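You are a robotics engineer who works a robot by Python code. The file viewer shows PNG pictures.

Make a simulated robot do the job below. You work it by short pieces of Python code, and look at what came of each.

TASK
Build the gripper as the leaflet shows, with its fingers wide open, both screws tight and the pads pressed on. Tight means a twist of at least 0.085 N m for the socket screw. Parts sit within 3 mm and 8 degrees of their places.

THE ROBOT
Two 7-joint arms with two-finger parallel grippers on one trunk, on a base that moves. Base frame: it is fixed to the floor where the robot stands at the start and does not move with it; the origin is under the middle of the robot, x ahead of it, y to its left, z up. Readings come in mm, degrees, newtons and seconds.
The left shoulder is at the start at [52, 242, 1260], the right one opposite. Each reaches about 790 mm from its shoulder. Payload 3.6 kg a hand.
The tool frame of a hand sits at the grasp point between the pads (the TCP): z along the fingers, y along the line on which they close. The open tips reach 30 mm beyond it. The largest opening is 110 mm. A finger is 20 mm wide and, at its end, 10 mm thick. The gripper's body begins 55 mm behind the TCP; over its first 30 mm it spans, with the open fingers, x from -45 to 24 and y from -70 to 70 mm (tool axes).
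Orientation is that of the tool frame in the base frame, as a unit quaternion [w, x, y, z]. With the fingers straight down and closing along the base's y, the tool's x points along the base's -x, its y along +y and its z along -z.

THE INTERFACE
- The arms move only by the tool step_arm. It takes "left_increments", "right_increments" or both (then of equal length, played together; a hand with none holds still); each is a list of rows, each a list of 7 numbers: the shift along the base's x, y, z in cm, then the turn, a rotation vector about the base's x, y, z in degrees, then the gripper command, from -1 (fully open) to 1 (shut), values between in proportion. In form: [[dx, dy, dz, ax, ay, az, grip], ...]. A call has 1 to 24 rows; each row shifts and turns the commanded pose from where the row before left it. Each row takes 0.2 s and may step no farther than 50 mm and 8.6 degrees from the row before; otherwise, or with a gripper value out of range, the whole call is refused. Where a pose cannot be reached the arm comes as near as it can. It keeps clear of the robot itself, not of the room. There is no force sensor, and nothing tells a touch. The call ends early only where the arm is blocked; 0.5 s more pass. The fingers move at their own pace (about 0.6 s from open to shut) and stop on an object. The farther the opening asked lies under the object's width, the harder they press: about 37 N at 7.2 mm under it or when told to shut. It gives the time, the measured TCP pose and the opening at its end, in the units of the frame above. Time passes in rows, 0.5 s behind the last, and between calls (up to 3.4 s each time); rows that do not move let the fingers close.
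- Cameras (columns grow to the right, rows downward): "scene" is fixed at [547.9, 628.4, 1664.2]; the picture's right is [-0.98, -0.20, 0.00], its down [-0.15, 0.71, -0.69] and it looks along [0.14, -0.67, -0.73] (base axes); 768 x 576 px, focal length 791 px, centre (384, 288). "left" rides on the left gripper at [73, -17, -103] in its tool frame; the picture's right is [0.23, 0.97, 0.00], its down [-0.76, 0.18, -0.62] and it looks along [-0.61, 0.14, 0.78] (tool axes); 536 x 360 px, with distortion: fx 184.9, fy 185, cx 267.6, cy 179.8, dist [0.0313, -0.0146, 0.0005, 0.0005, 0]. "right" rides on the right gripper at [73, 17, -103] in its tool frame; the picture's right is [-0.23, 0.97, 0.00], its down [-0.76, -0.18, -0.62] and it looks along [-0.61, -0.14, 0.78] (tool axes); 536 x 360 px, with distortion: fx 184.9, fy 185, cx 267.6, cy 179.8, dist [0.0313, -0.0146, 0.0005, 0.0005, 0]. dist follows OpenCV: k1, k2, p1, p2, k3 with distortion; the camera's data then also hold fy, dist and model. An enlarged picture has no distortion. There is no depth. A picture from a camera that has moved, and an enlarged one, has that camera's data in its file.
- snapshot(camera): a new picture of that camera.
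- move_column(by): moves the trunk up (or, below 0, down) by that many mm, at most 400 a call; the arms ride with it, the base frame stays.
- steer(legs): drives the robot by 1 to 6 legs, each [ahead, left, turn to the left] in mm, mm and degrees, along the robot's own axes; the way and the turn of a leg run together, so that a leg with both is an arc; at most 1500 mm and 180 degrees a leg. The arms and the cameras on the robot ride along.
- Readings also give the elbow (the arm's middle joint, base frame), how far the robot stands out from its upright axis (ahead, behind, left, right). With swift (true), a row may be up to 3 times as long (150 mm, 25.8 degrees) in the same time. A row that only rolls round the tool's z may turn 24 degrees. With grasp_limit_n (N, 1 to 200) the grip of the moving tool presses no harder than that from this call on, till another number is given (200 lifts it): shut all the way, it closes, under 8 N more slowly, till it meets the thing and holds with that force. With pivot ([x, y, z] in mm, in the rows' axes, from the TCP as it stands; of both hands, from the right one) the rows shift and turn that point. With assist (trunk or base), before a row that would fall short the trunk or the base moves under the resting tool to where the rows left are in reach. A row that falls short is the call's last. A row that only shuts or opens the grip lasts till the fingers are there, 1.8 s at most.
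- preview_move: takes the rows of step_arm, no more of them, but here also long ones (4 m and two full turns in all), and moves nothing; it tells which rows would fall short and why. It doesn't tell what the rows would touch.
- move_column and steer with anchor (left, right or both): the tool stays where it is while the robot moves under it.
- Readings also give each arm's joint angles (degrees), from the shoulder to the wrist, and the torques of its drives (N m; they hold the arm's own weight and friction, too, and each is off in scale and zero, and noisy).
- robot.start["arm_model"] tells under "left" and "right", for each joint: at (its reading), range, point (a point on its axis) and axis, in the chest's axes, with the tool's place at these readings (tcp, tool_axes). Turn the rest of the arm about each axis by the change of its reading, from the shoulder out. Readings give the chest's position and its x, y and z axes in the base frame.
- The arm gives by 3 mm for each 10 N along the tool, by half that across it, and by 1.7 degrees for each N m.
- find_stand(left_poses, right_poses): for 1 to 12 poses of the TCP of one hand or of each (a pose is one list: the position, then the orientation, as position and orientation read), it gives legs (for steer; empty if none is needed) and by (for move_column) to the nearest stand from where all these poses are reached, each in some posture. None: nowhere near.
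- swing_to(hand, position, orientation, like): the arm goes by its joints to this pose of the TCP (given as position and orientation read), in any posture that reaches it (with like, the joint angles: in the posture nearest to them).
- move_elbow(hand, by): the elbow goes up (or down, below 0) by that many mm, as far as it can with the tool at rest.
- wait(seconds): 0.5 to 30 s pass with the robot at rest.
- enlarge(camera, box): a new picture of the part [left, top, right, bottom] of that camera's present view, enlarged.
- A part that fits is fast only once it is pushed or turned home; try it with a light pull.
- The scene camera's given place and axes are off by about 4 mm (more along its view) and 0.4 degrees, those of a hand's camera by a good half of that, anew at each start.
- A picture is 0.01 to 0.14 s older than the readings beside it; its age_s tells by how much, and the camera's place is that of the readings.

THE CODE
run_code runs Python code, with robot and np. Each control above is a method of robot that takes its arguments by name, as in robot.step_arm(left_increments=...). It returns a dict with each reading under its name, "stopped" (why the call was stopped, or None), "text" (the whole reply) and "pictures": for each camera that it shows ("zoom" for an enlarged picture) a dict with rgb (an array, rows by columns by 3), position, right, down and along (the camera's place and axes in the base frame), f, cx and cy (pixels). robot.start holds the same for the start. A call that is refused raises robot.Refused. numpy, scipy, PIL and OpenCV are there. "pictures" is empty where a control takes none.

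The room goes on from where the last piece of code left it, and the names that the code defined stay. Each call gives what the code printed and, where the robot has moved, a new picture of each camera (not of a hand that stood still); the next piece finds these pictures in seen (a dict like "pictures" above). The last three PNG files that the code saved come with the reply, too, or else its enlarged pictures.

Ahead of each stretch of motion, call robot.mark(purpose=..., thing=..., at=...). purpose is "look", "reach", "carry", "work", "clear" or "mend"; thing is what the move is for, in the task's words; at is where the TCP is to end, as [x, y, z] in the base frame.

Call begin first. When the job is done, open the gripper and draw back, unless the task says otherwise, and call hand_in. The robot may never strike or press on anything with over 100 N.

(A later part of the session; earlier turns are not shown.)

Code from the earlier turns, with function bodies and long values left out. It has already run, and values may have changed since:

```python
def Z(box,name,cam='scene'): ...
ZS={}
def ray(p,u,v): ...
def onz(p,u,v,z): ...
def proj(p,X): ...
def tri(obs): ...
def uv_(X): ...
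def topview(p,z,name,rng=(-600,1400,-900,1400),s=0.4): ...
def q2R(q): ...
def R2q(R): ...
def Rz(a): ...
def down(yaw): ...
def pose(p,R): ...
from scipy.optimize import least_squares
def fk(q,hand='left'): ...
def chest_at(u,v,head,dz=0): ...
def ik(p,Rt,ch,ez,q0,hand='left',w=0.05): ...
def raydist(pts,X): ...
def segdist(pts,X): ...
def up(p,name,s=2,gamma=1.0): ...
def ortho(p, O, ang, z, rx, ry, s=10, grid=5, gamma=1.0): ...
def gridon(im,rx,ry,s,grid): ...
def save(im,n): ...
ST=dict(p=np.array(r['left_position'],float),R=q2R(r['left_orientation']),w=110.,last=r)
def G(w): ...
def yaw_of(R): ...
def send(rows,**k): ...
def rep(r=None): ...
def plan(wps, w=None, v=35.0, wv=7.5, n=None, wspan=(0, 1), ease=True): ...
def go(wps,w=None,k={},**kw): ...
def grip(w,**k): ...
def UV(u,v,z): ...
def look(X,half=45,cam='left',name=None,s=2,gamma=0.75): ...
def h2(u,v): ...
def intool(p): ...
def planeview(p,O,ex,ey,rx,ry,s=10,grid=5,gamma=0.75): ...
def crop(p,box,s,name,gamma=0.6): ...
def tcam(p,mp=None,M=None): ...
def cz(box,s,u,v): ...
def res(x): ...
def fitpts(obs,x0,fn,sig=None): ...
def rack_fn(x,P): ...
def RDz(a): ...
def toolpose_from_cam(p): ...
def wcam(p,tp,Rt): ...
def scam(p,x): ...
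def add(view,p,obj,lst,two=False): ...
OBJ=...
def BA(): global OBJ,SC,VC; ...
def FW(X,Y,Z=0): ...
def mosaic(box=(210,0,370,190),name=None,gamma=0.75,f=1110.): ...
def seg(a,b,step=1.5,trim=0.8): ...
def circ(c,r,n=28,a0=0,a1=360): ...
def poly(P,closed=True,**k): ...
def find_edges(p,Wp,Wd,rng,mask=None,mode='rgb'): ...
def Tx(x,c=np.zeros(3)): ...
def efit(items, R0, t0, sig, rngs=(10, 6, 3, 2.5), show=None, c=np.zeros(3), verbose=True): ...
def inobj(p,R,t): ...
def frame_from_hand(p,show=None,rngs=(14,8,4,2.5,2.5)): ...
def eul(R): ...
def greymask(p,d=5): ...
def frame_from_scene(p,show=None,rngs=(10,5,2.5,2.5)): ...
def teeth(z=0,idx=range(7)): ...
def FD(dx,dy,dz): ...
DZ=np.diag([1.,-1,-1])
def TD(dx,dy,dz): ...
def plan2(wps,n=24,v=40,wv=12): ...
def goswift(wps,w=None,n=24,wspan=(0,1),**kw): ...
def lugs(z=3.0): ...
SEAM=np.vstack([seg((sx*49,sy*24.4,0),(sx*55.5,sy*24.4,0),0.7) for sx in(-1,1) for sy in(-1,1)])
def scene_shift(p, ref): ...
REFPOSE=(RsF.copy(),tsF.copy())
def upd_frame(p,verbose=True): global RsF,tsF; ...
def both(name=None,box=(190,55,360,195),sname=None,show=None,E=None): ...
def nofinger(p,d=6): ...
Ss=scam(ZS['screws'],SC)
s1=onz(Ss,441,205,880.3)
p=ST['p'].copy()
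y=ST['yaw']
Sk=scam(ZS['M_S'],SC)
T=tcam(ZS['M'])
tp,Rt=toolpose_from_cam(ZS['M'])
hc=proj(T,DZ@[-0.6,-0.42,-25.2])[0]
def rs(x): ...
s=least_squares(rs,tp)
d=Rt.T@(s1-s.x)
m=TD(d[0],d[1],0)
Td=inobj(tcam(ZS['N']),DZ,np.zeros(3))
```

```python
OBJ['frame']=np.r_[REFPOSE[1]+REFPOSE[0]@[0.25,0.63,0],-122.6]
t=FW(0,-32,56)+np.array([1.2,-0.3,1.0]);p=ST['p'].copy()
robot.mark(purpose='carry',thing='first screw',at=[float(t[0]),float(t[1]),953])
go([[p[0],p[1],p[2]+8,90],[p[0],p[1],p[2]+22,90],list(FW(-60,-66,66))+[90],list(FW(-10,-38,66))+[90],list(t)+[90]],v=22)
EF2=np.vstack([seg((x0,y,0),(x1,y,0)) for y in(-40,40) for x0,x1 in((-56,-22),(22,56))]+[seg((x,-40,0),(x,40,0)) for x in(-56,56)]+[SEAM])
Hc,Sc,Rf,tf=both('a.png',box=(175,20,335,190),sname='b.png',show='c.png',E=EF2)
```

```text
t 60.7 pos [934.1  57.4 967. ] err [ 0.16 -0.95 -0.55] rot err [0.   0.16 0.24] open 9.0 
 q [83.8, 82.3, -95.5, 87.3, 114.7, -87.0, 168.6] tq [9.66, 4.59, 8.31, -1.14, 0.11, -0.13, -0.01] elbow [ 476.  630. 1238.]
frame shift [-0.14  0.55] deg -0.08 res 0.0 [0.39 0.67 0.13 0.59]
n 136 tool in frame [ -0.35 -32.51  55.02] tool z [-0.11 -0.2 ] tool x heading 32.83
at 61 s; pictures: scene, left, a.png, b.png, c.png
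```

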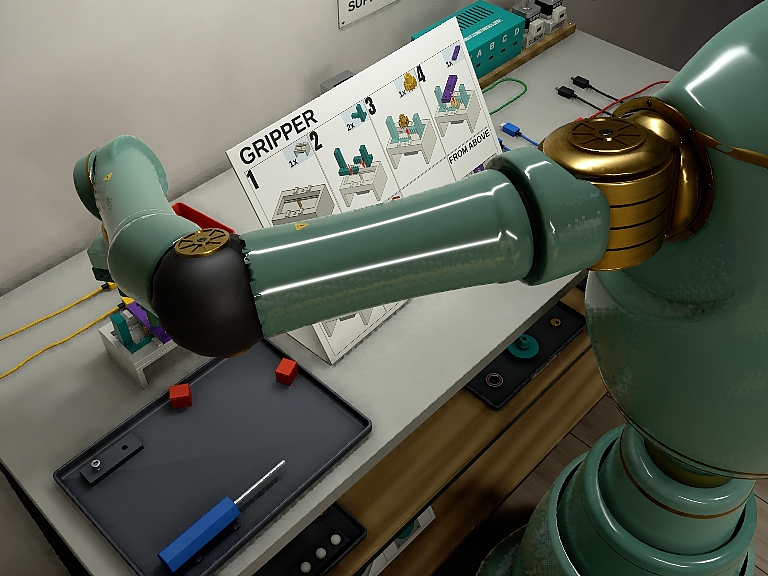

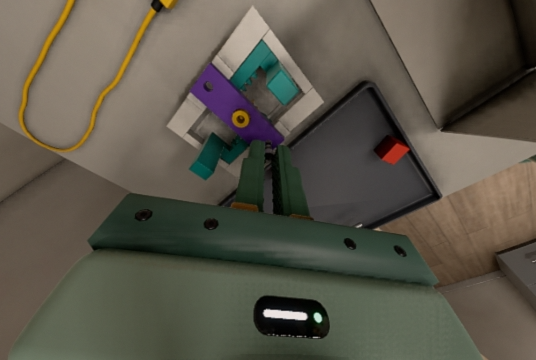

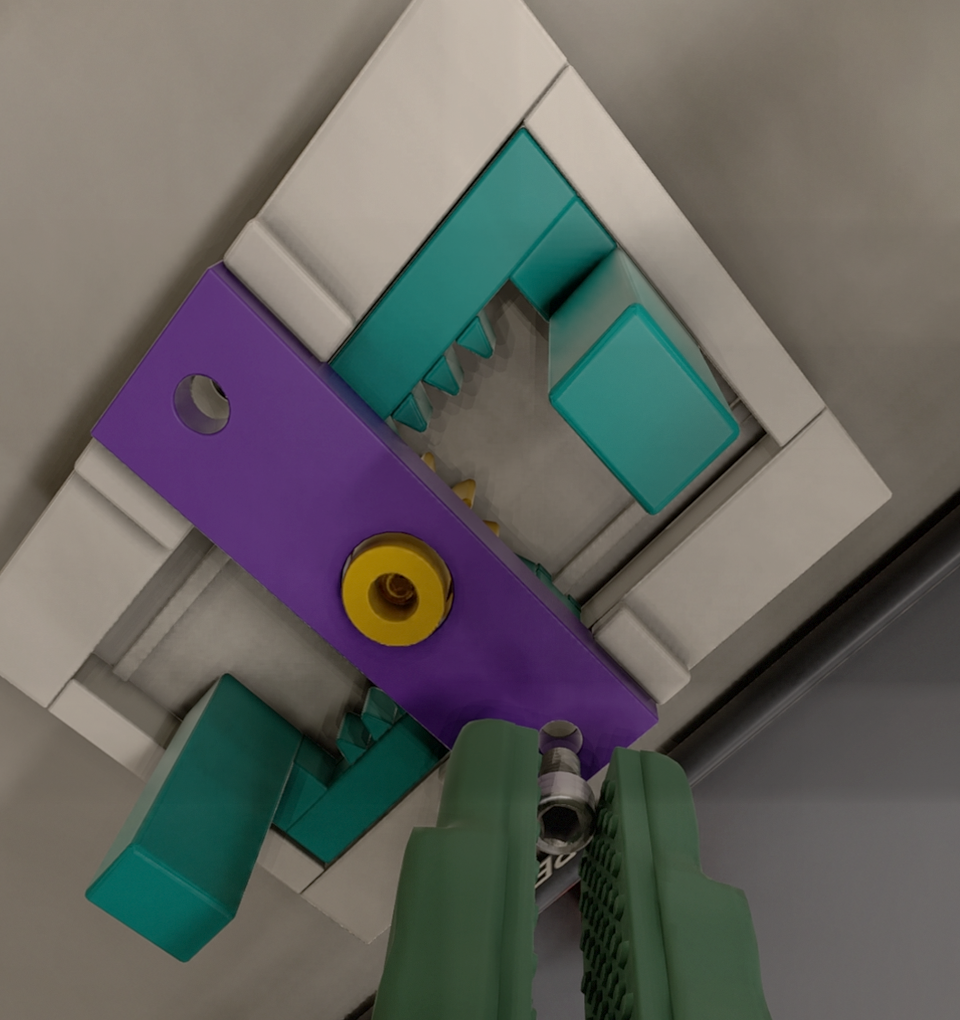

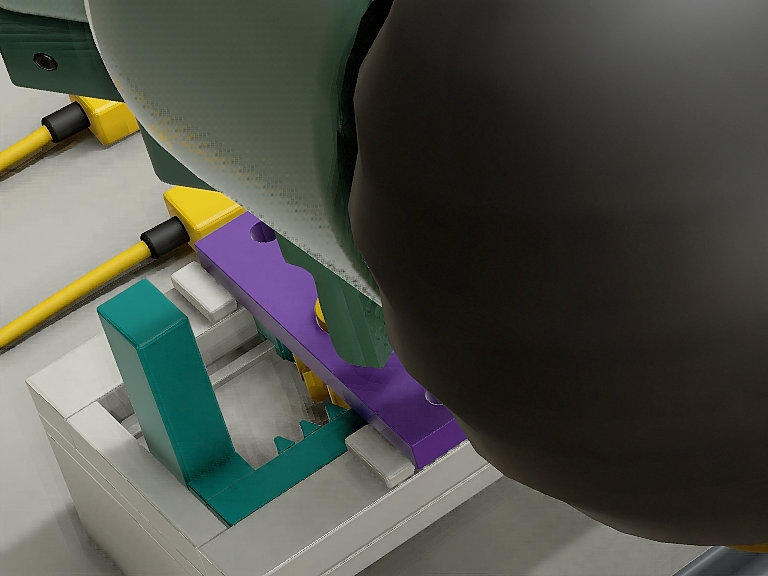

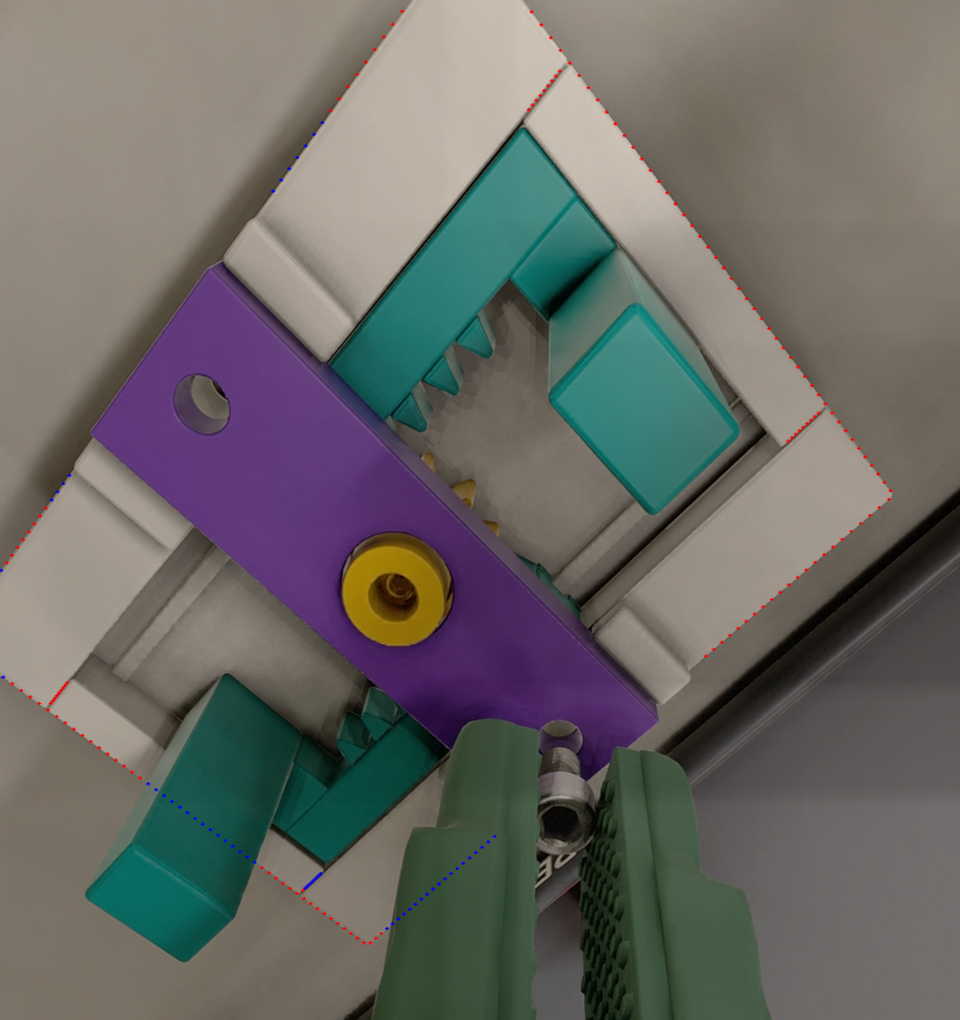

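```python
Td=inobj(tcam(Hc),DZ,np.zeros(3))
hz=(Rf@[0,-32,7.7]+tf);print('hole in tool',hz)
save(np.hstack([ortho(Td,(0,0),0,-z,(-9,9),(-8,8),s=32,grid=1,gamma=0.6) for z in(25.4,42.5,hz[2])]),'a.png')
save(ortho(Hc,(0,0),0,7.7,(-20,20),(-42,42),s=11,grid=2,gamma=0.6),'b.png')
```

```text
hole in tool [ 0.73 -0.33 47.32]
at 61 s; pictures: a.png, b.png
```

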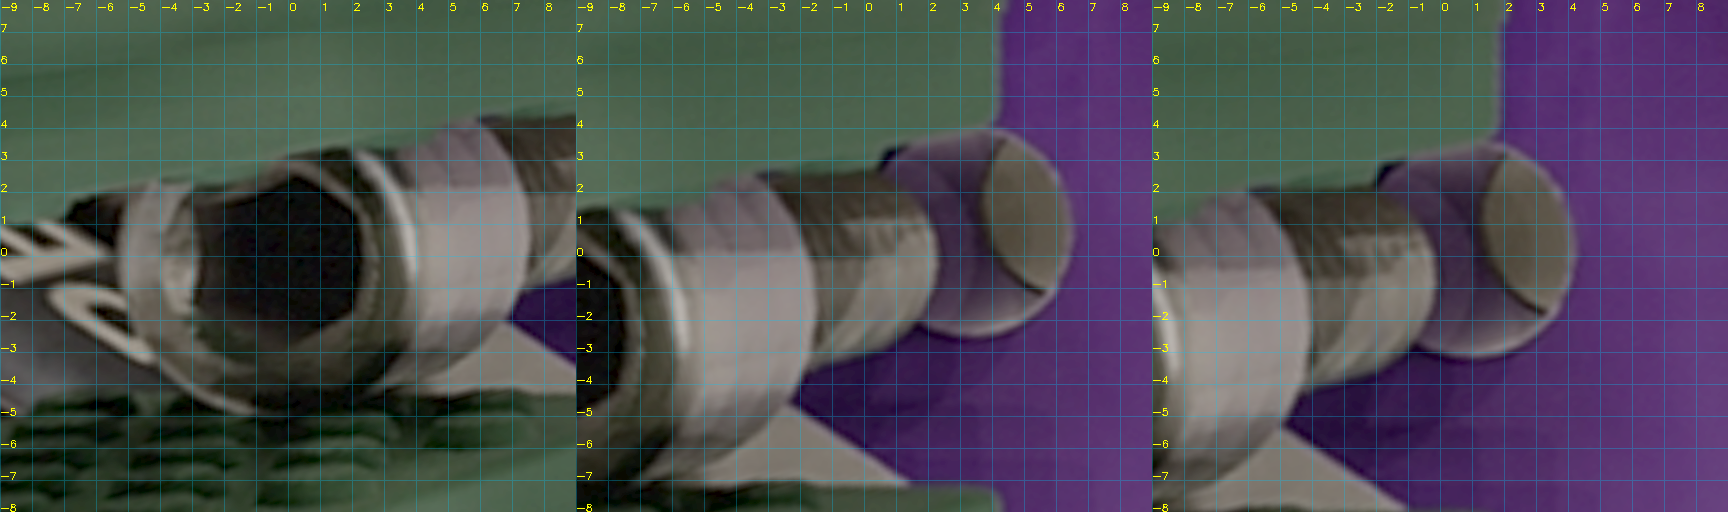

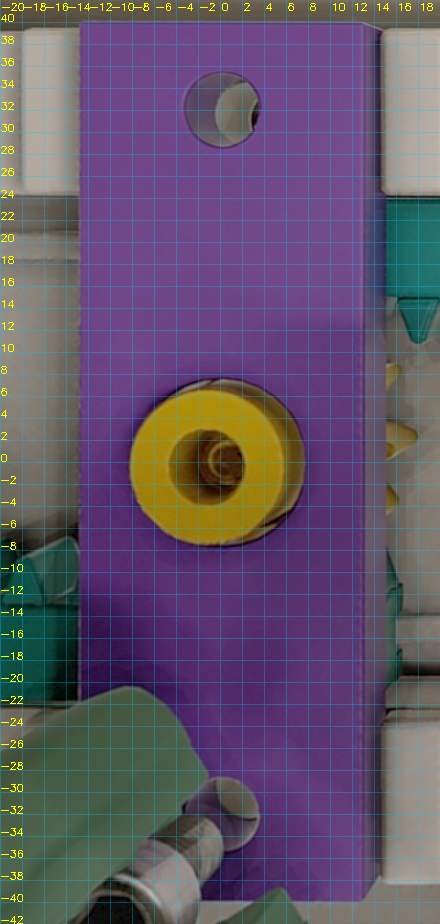

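```python
def hv(name='a.png',hole=(0,-32),zs=(25.4,42.5),box=(175,20,335,190),show=None):
    global Hc,Sc,Rf,tf,Td
    Hc,Sc,Rf,tf=both(None,box=box,E=EF2,show=show)
    Td=inobj(tcam(Hc),DZ,np.zeros(3));hz=(Rf@[*hole,7.6]+tf);print('hole in tool',hz)
    save(np.hstack([ortho(Td,(0,0),0,-z,(-9,9),(-8,8),s=32,grid=1,gamma=0.6) for z in(*zs,hz[2])]),name);return hz
p=ST['p'].copy();y=ST['yaw']
go([list(p+TD(1.3,-0.35,3.5))+[y]],n=2)
hz=hv()
```

```text
t 61.6 pos [932.9  56.9 963.2] err [-1.39 -0.15 -0.85] rot err [0.   0.16 0.24] open 9.0 
 q [83.5, 82.0, -95.6, 87.1, 114.4, -86.4, 168.5] tq [9.02, 3.7, 8.24, -1.44, 0.17, -0.01, -0.03] elbow [ 479.  630. 1238.]
frame shift [0.14 0.48] deg -0.31 res 0.14 [0.39 0.68 0.15 0.61]
n 143 tool in frame [  0.42 -32.72  52.28] tool z [-0.04 -0.2 ] tool x heading 32.86
hole in tool [ 0.15 -0.95 44.68]
at 62 s; pictures: scene, left, a.png
```

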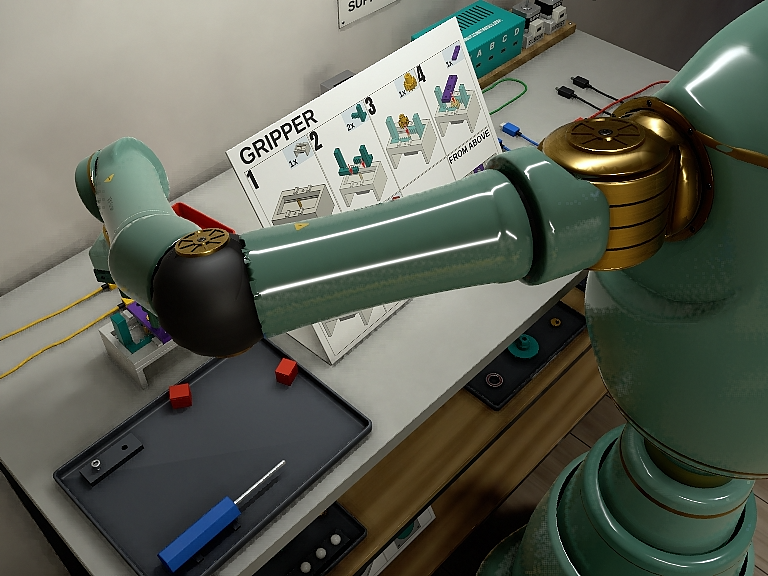

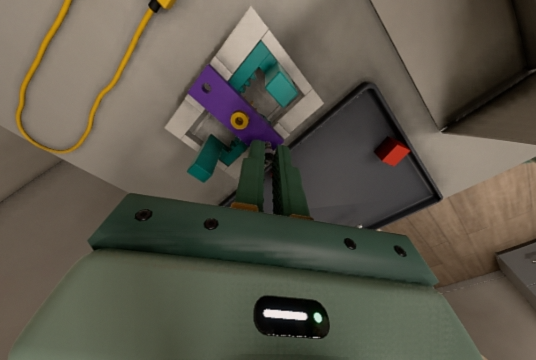

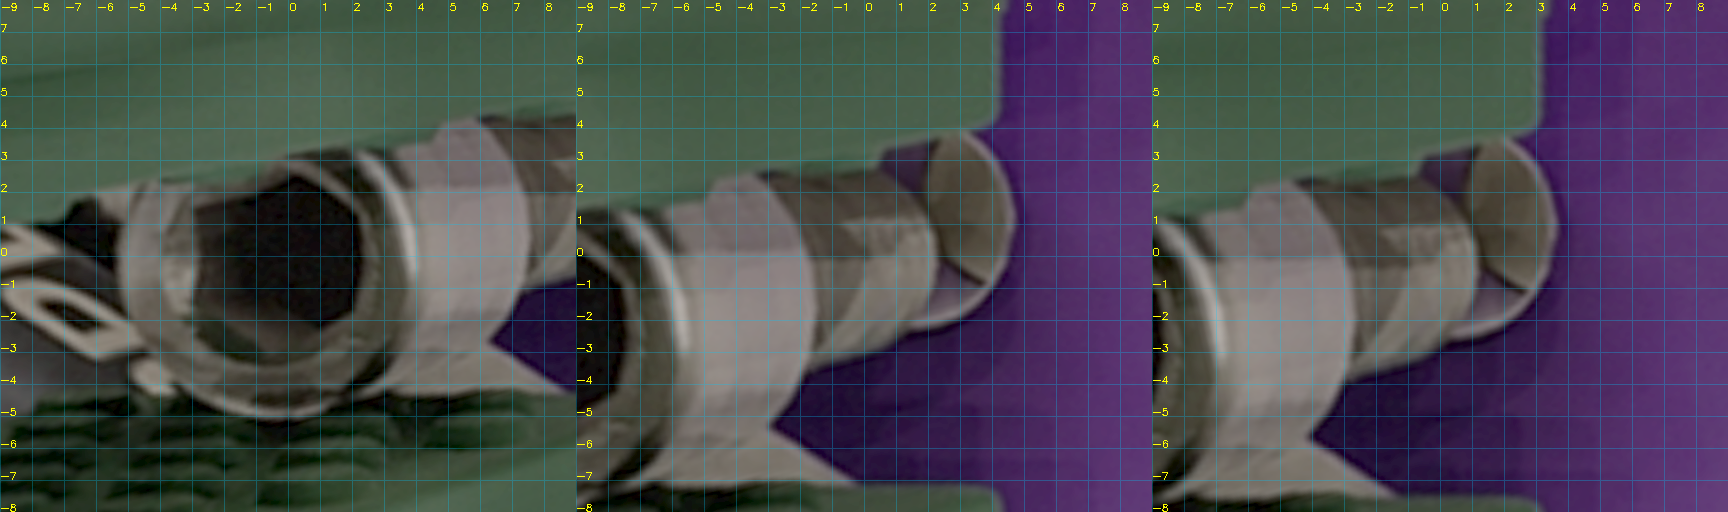

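```python
p=ST['p'].copy();y=ST['yaw']
go([list(p+TD(0.75,-1.05,0.6))+[y],list(p+TD(0.75,-1.05,3.6))+[y]],n=4,v=1.5)
hz=hv()
```

```text
t 62.6 pos [933.6  56.7 961.2] err [-1.74  0.4   0.75] rot err [0.   0.   0.24] open 9.0 
 q [83.1, 81.6, -95.7, 86.6, 114.3, -85.9, 168.2] tq [9.02, 3.52, 8.21, -1.47, 0.07, 0.0, -0.06] elbow [ 478.  627. 1239.]
frame shift [-0.02  0.52] deg -0.05 res 0.0 [0.38 0.7  0.16 0.59]
n 139 tool in frame [  0.42 -30.83  49.12] tool z [-0.11 -0.2 ] tool x heading 32.86
hole in tool [-0.85  0.67 41.52]
at 63 s; pictures: scene, a.png
```

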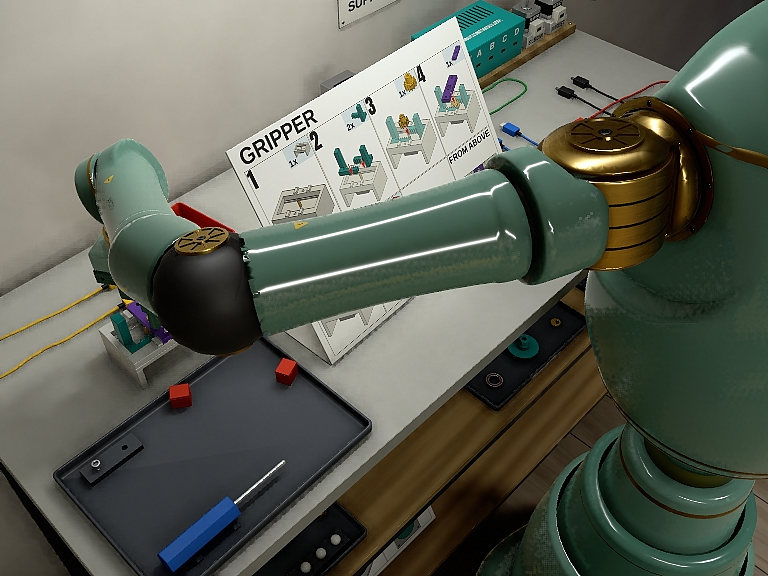

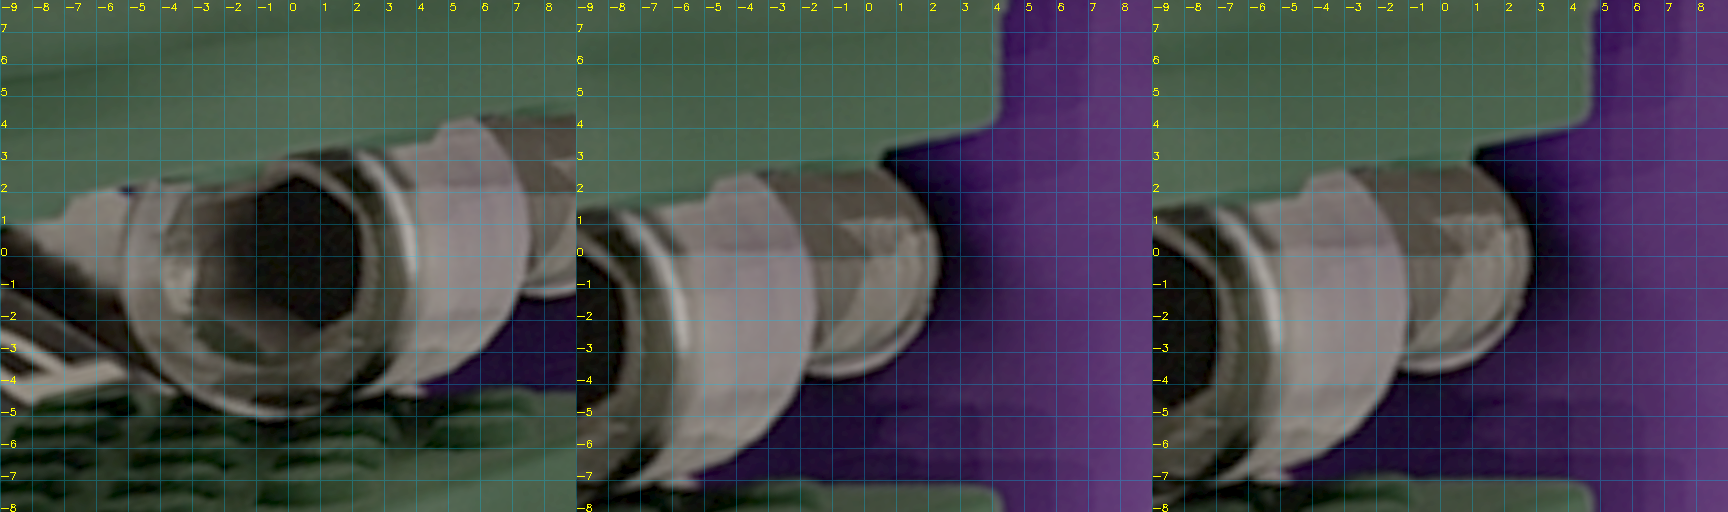

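```python
p=ST['p'].copy();y=ST['yaw']
go([list(p+TD(-0.1,0.3,3))+[y],list(p+TD(-0.1,0.3,8.3))+[y]],n=4,v=3)
hz=hv(zs=(25.4,31.4))
save(ortho(Hc,(0,0),0,7.6,(-20,20),(-42,42),s=11,grid=2,gamma=0.6),'b.png')
```

```text
t 63.6 pos [935.3  58.  955. ] err [0.26 1.6  2.85] rot err [0.   0.   0.24] open 9.0 
 q [82.2, 81.2, -96.0, 85.9, 113.8, -84.5, 167.4] tq [8.15, 2.94, 7.63, -1.37, 0.13, 0.21, -0.04] elbow [ 480.  628. 1236.]
frame shift [0.   1.33] deg -0.27 res 0.25 [0.39 0.66 0.18 0.65]
n 134 tool in frame [ -0.12 -32.35  41.82] tool z [-0.2  -0.18] tool x heading 32.79
hole in tool [ 0.45 -0.25 34.22]
at 64 s; pictures: scene, left, a.png, b.png
```

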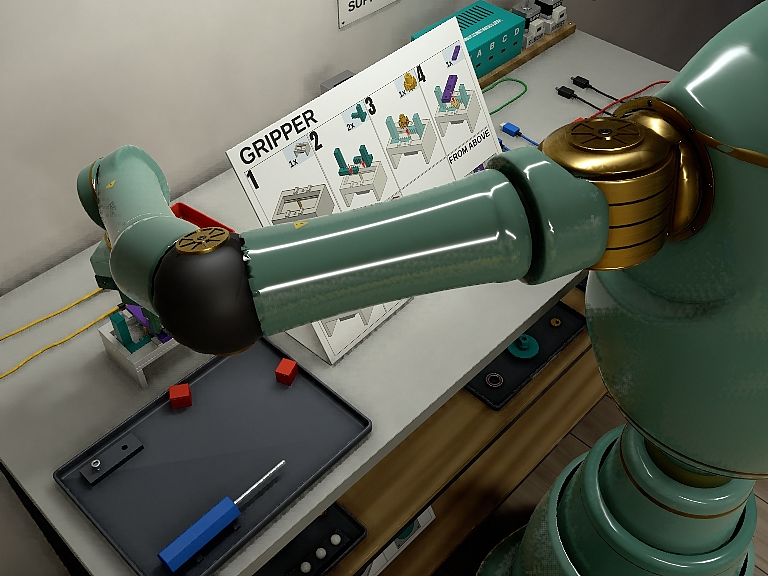

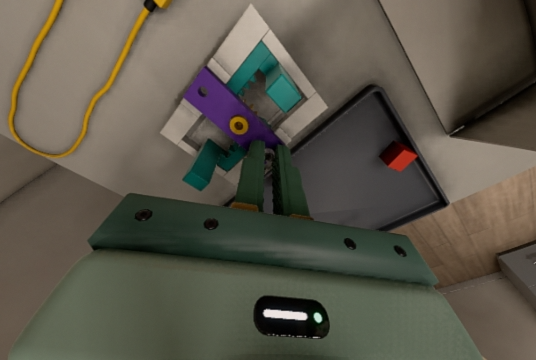

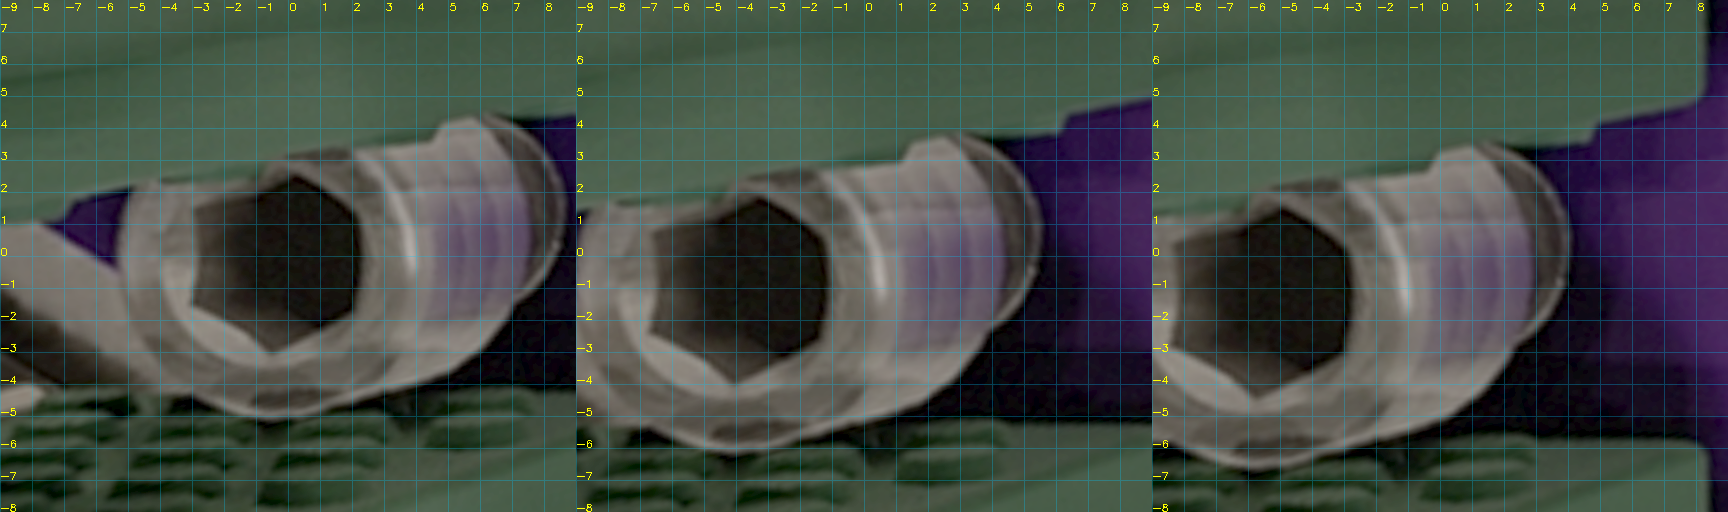

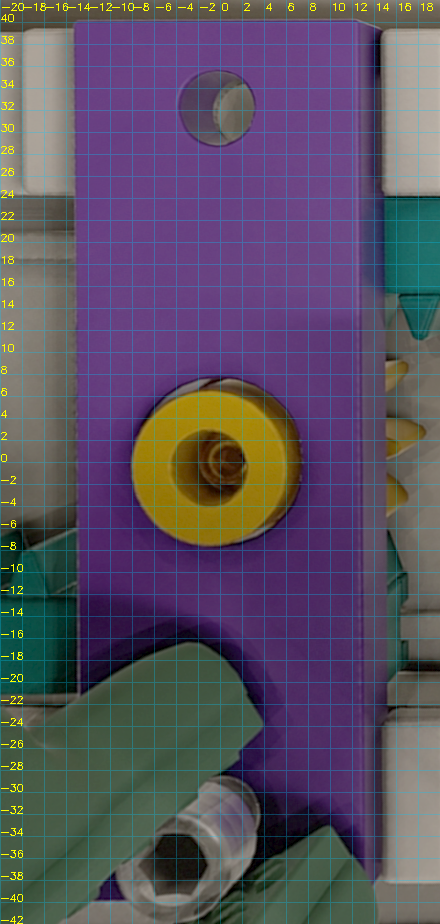

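```python
def roll(deg,step=23.,k={}):
    n=int(np.ceil(abs(deg)/step));rows=[[0,0,0,0,0,deg/n,G(ST['w'])]]*n
    r=send(rows,**k);ST['yaw']+=deg;ST['R']=Rz(deg)@ST['R'];rep();return r
def fbox(m=8):
    base=robot.snapshot(camera='left')['pictures']['left'];q=proj(base,[FW(x,y,0) for x in(-56,56) for y in(-40,40)])
    return (int(max(100,min(q[:,0].min()-m,225))),int(max(0,min(q[:,1].min()-m,110))),int(min(440,max(q[:,0].max()+m,320))),int(min(225,max(q[:,1].max()+m,190))))
robot.mark(purpose='work',thing='first screw',at=[float(v) for v in ST['p']])
roll(-44)
hz=hv(zs=(24.7,30.7),box=fbox(),show='c.png')
```

```text
t 64.4 pos [935.3  57.6 954.8] err [0.26 1.2  2.65] rot err [0.21 0.09 0.05] open 9.0 
 q [79.1, 81.2, -92.3, 85.9, 113.3, -85.1, 123.7] tq [8.26, 3.98, 7.67, -1.6, 0.07, 0.04, -0.03] elbow [ 481.  626. 1234.]
frame shift [0.39 2.01] deg -0.23 res 0.05 [0.38 0.71 0.23 0.7 ]
n 146 tool in frame [  0.18 -31.95  42.17] tool z [-0.63 -0.23] tool x heading -10.77
hole in tool [ 0.18 -0.13 34.57]
at 64 s; pictures: scene, left, c.png, a.png
```

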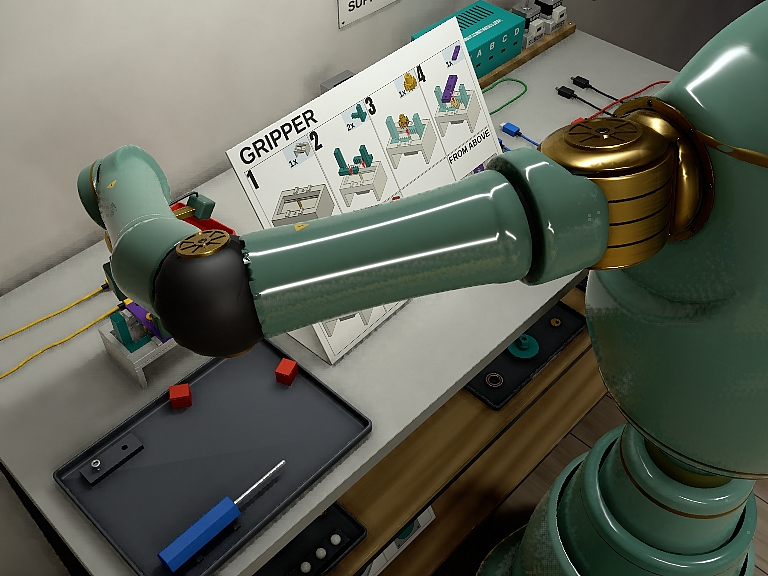

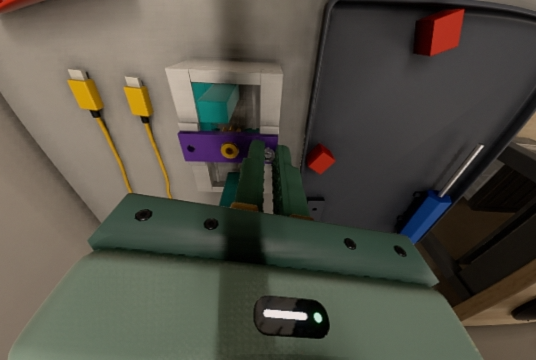

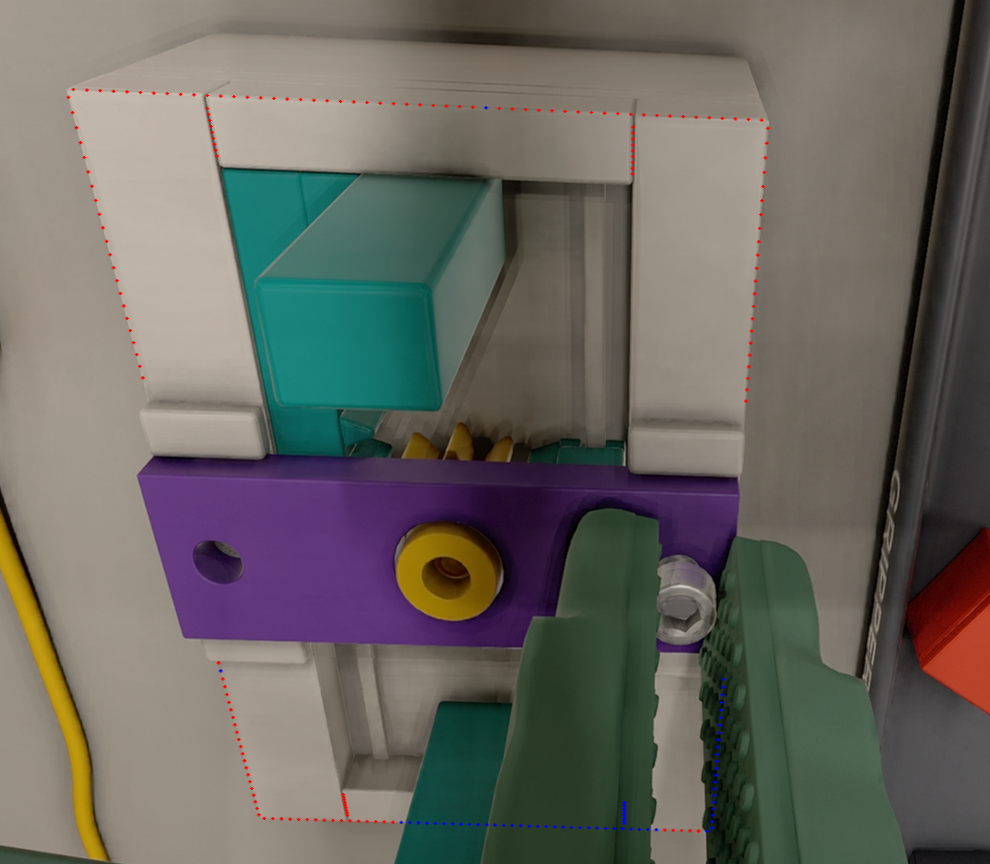

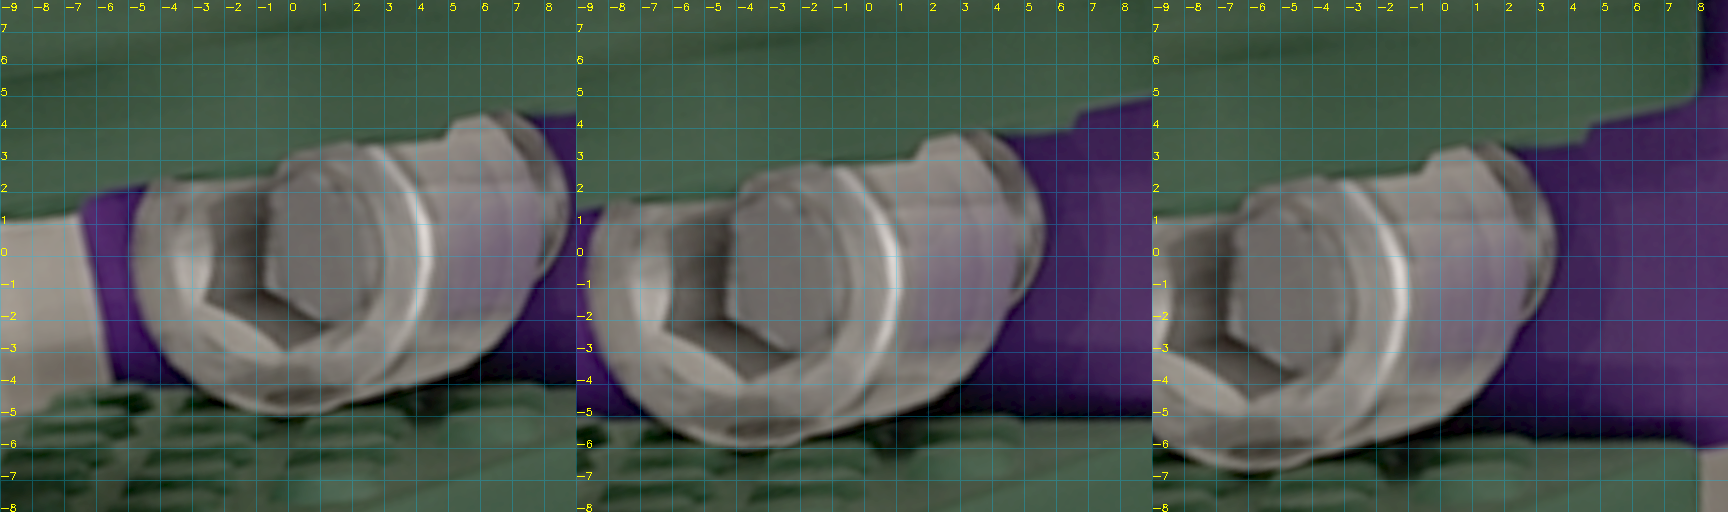

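```python
def stroke(deg,dz=0.,k={},pre=[]):
    rows=list(pre);sg=np.sign(deg);d=deg
    if dz: rows.append([0,0,-dz/10,0,0,8*sg,G(ST['w'])]);d-=8*sg
    n=int(np.ceil(abs(d)/23.5));rows+=[[0,0,0,0,0,d/n,G(ST['w'])]]*n
    r=send(rows,**k);ST['yaw']+=deg;ST['R']=Rz(deg)@ST['R'];ST['p'][2]-=dz;rep();return r
stroke(-284,0.7)
hz=hv(zs=(24.7,30.7),box=fbox(),show='c.png')
```

```text
t 67.6 pos [935.3  55.9 952.9] err [ 0.26 -0.5   1.45] rot err [-0.26  0.01 -0.31] open 9.0 
 q [72.6, 81.0, -85.3, 85.6, 112.6, -85.5, -160.8] tq [7.52, 6.39, 7.04, -1.49, -0.01, -0.22, -0.04] elbow [ 478.  627. 1234.]
frame shift [0.93 2.26] deg -0.04 res 0.0 [0.38 0.65 0.14 0.55]
n 147 tool in frame [ -0.16 -32.22  41.05] tool z [ 0.3  -0.16] tool x heading 64.66
hole in tool [ 0.28 -0.15 33.45]
at 68 s; pictures: scene, left, c.png, a.png
```

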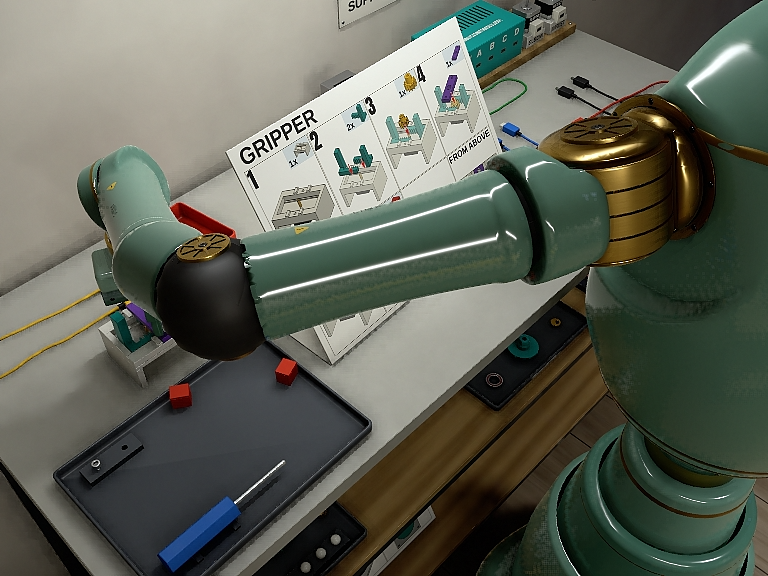

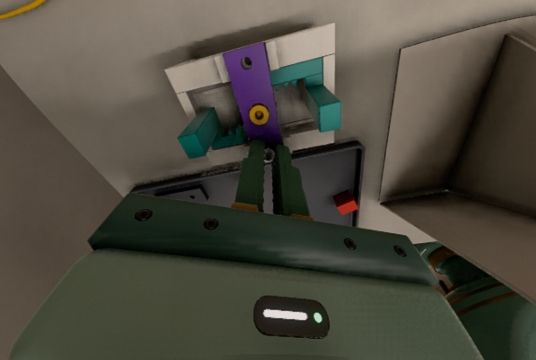

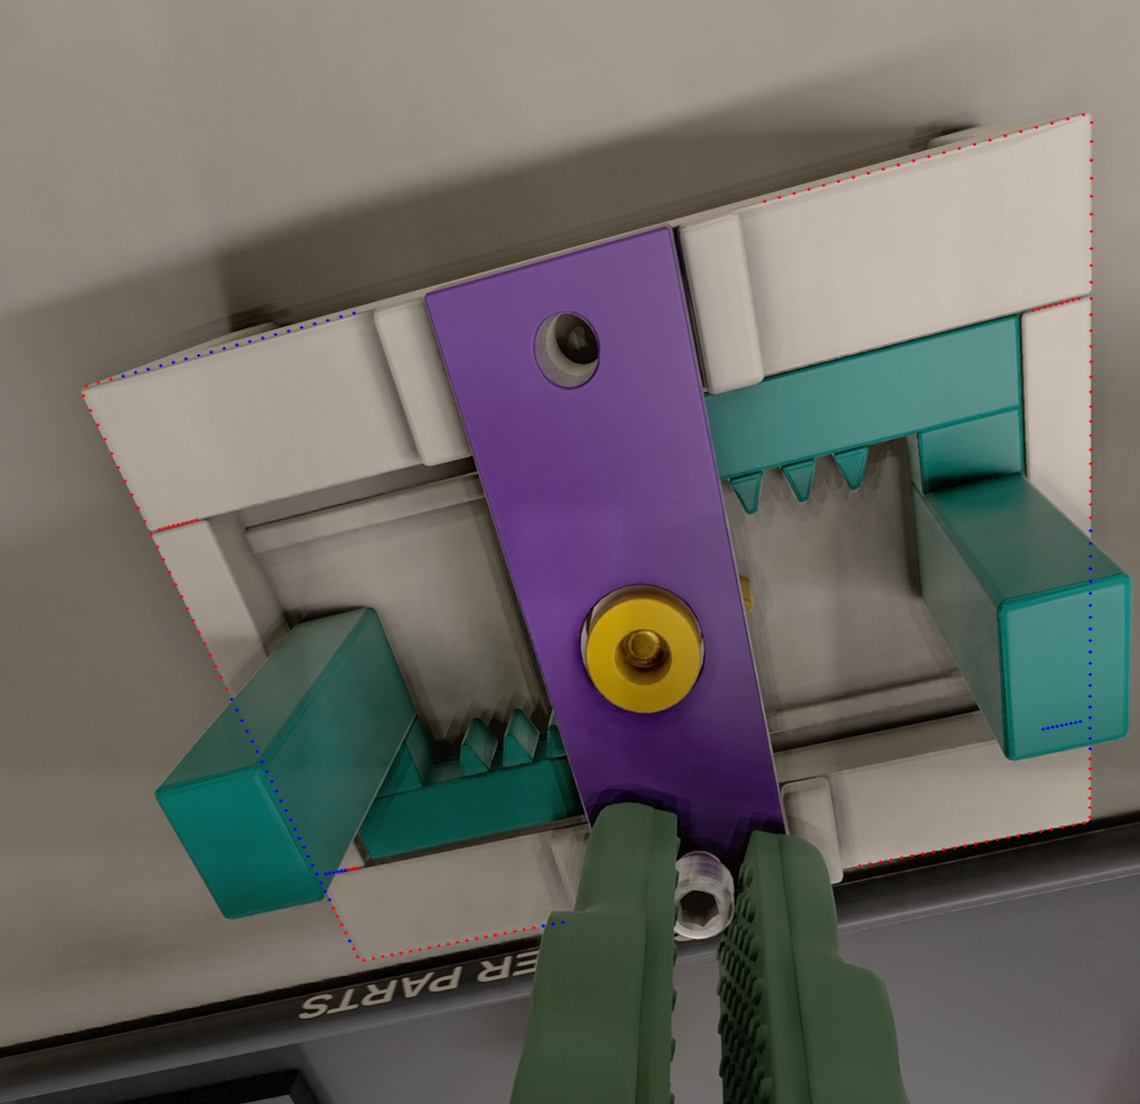

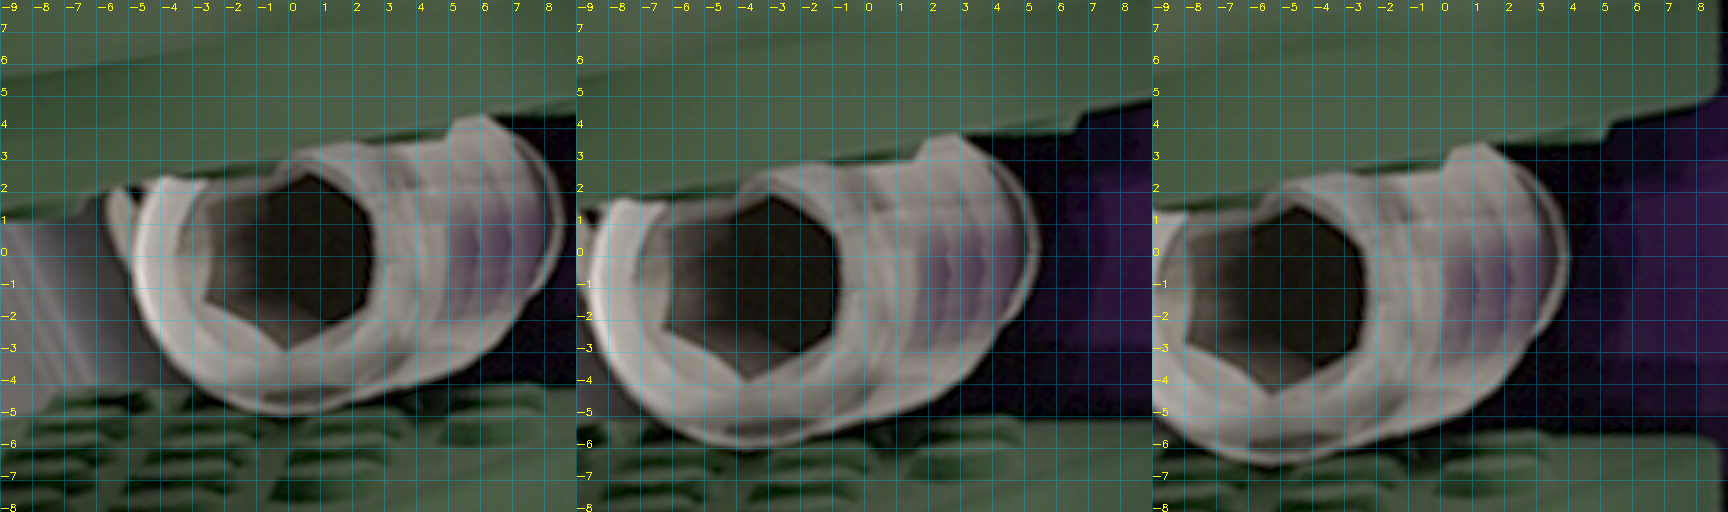

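```python
def rewind(deg,up_=0.6,w=18):
    ST['w']=w;return stroke(deg,-up_,pre=[[0,0,0,0,0,0,G(w)]])
rewind(326)
hz=hv(zs=(24.7,30.7),box=fbox(),show='c.png')
def headview(hole=(0,-32),zs=(17,16,15),name='b.png'): save(np.hstack([ortho(Hc,np.array(hole),0,z,(-9,9),(-8,8),s=32,grid=1,gamma=0.6) for z in zs]),name)
headview()
```

```text
t 71.4 pos [934.4  55.4 951.4] err [-0.64 -1.   -0.65] rot err [0.   0.   0.06] open 17.7 
 q [83.0, 81.1, -97.1, 85.9, 113.7, -83.9, 165.1] tq [9.26, 4.75, 8.32, -1.05, 0.03, -0.05, -0.01] elbow [ 482.  624. 1237.]
frame shift [0.62 2.21] deg -0.09 res 0.0 [0.37 0.66 0.19 0.54]
n 171 tool in frame [ -0.74 -32.1   39.7 ] tool z [ 0.1  -0.41] tool x heading 30.46
hole in tool [ 0.75  0.06 32.1 ]
at 71 s; pictures: scene, left, c.png, a.png, b.png
```

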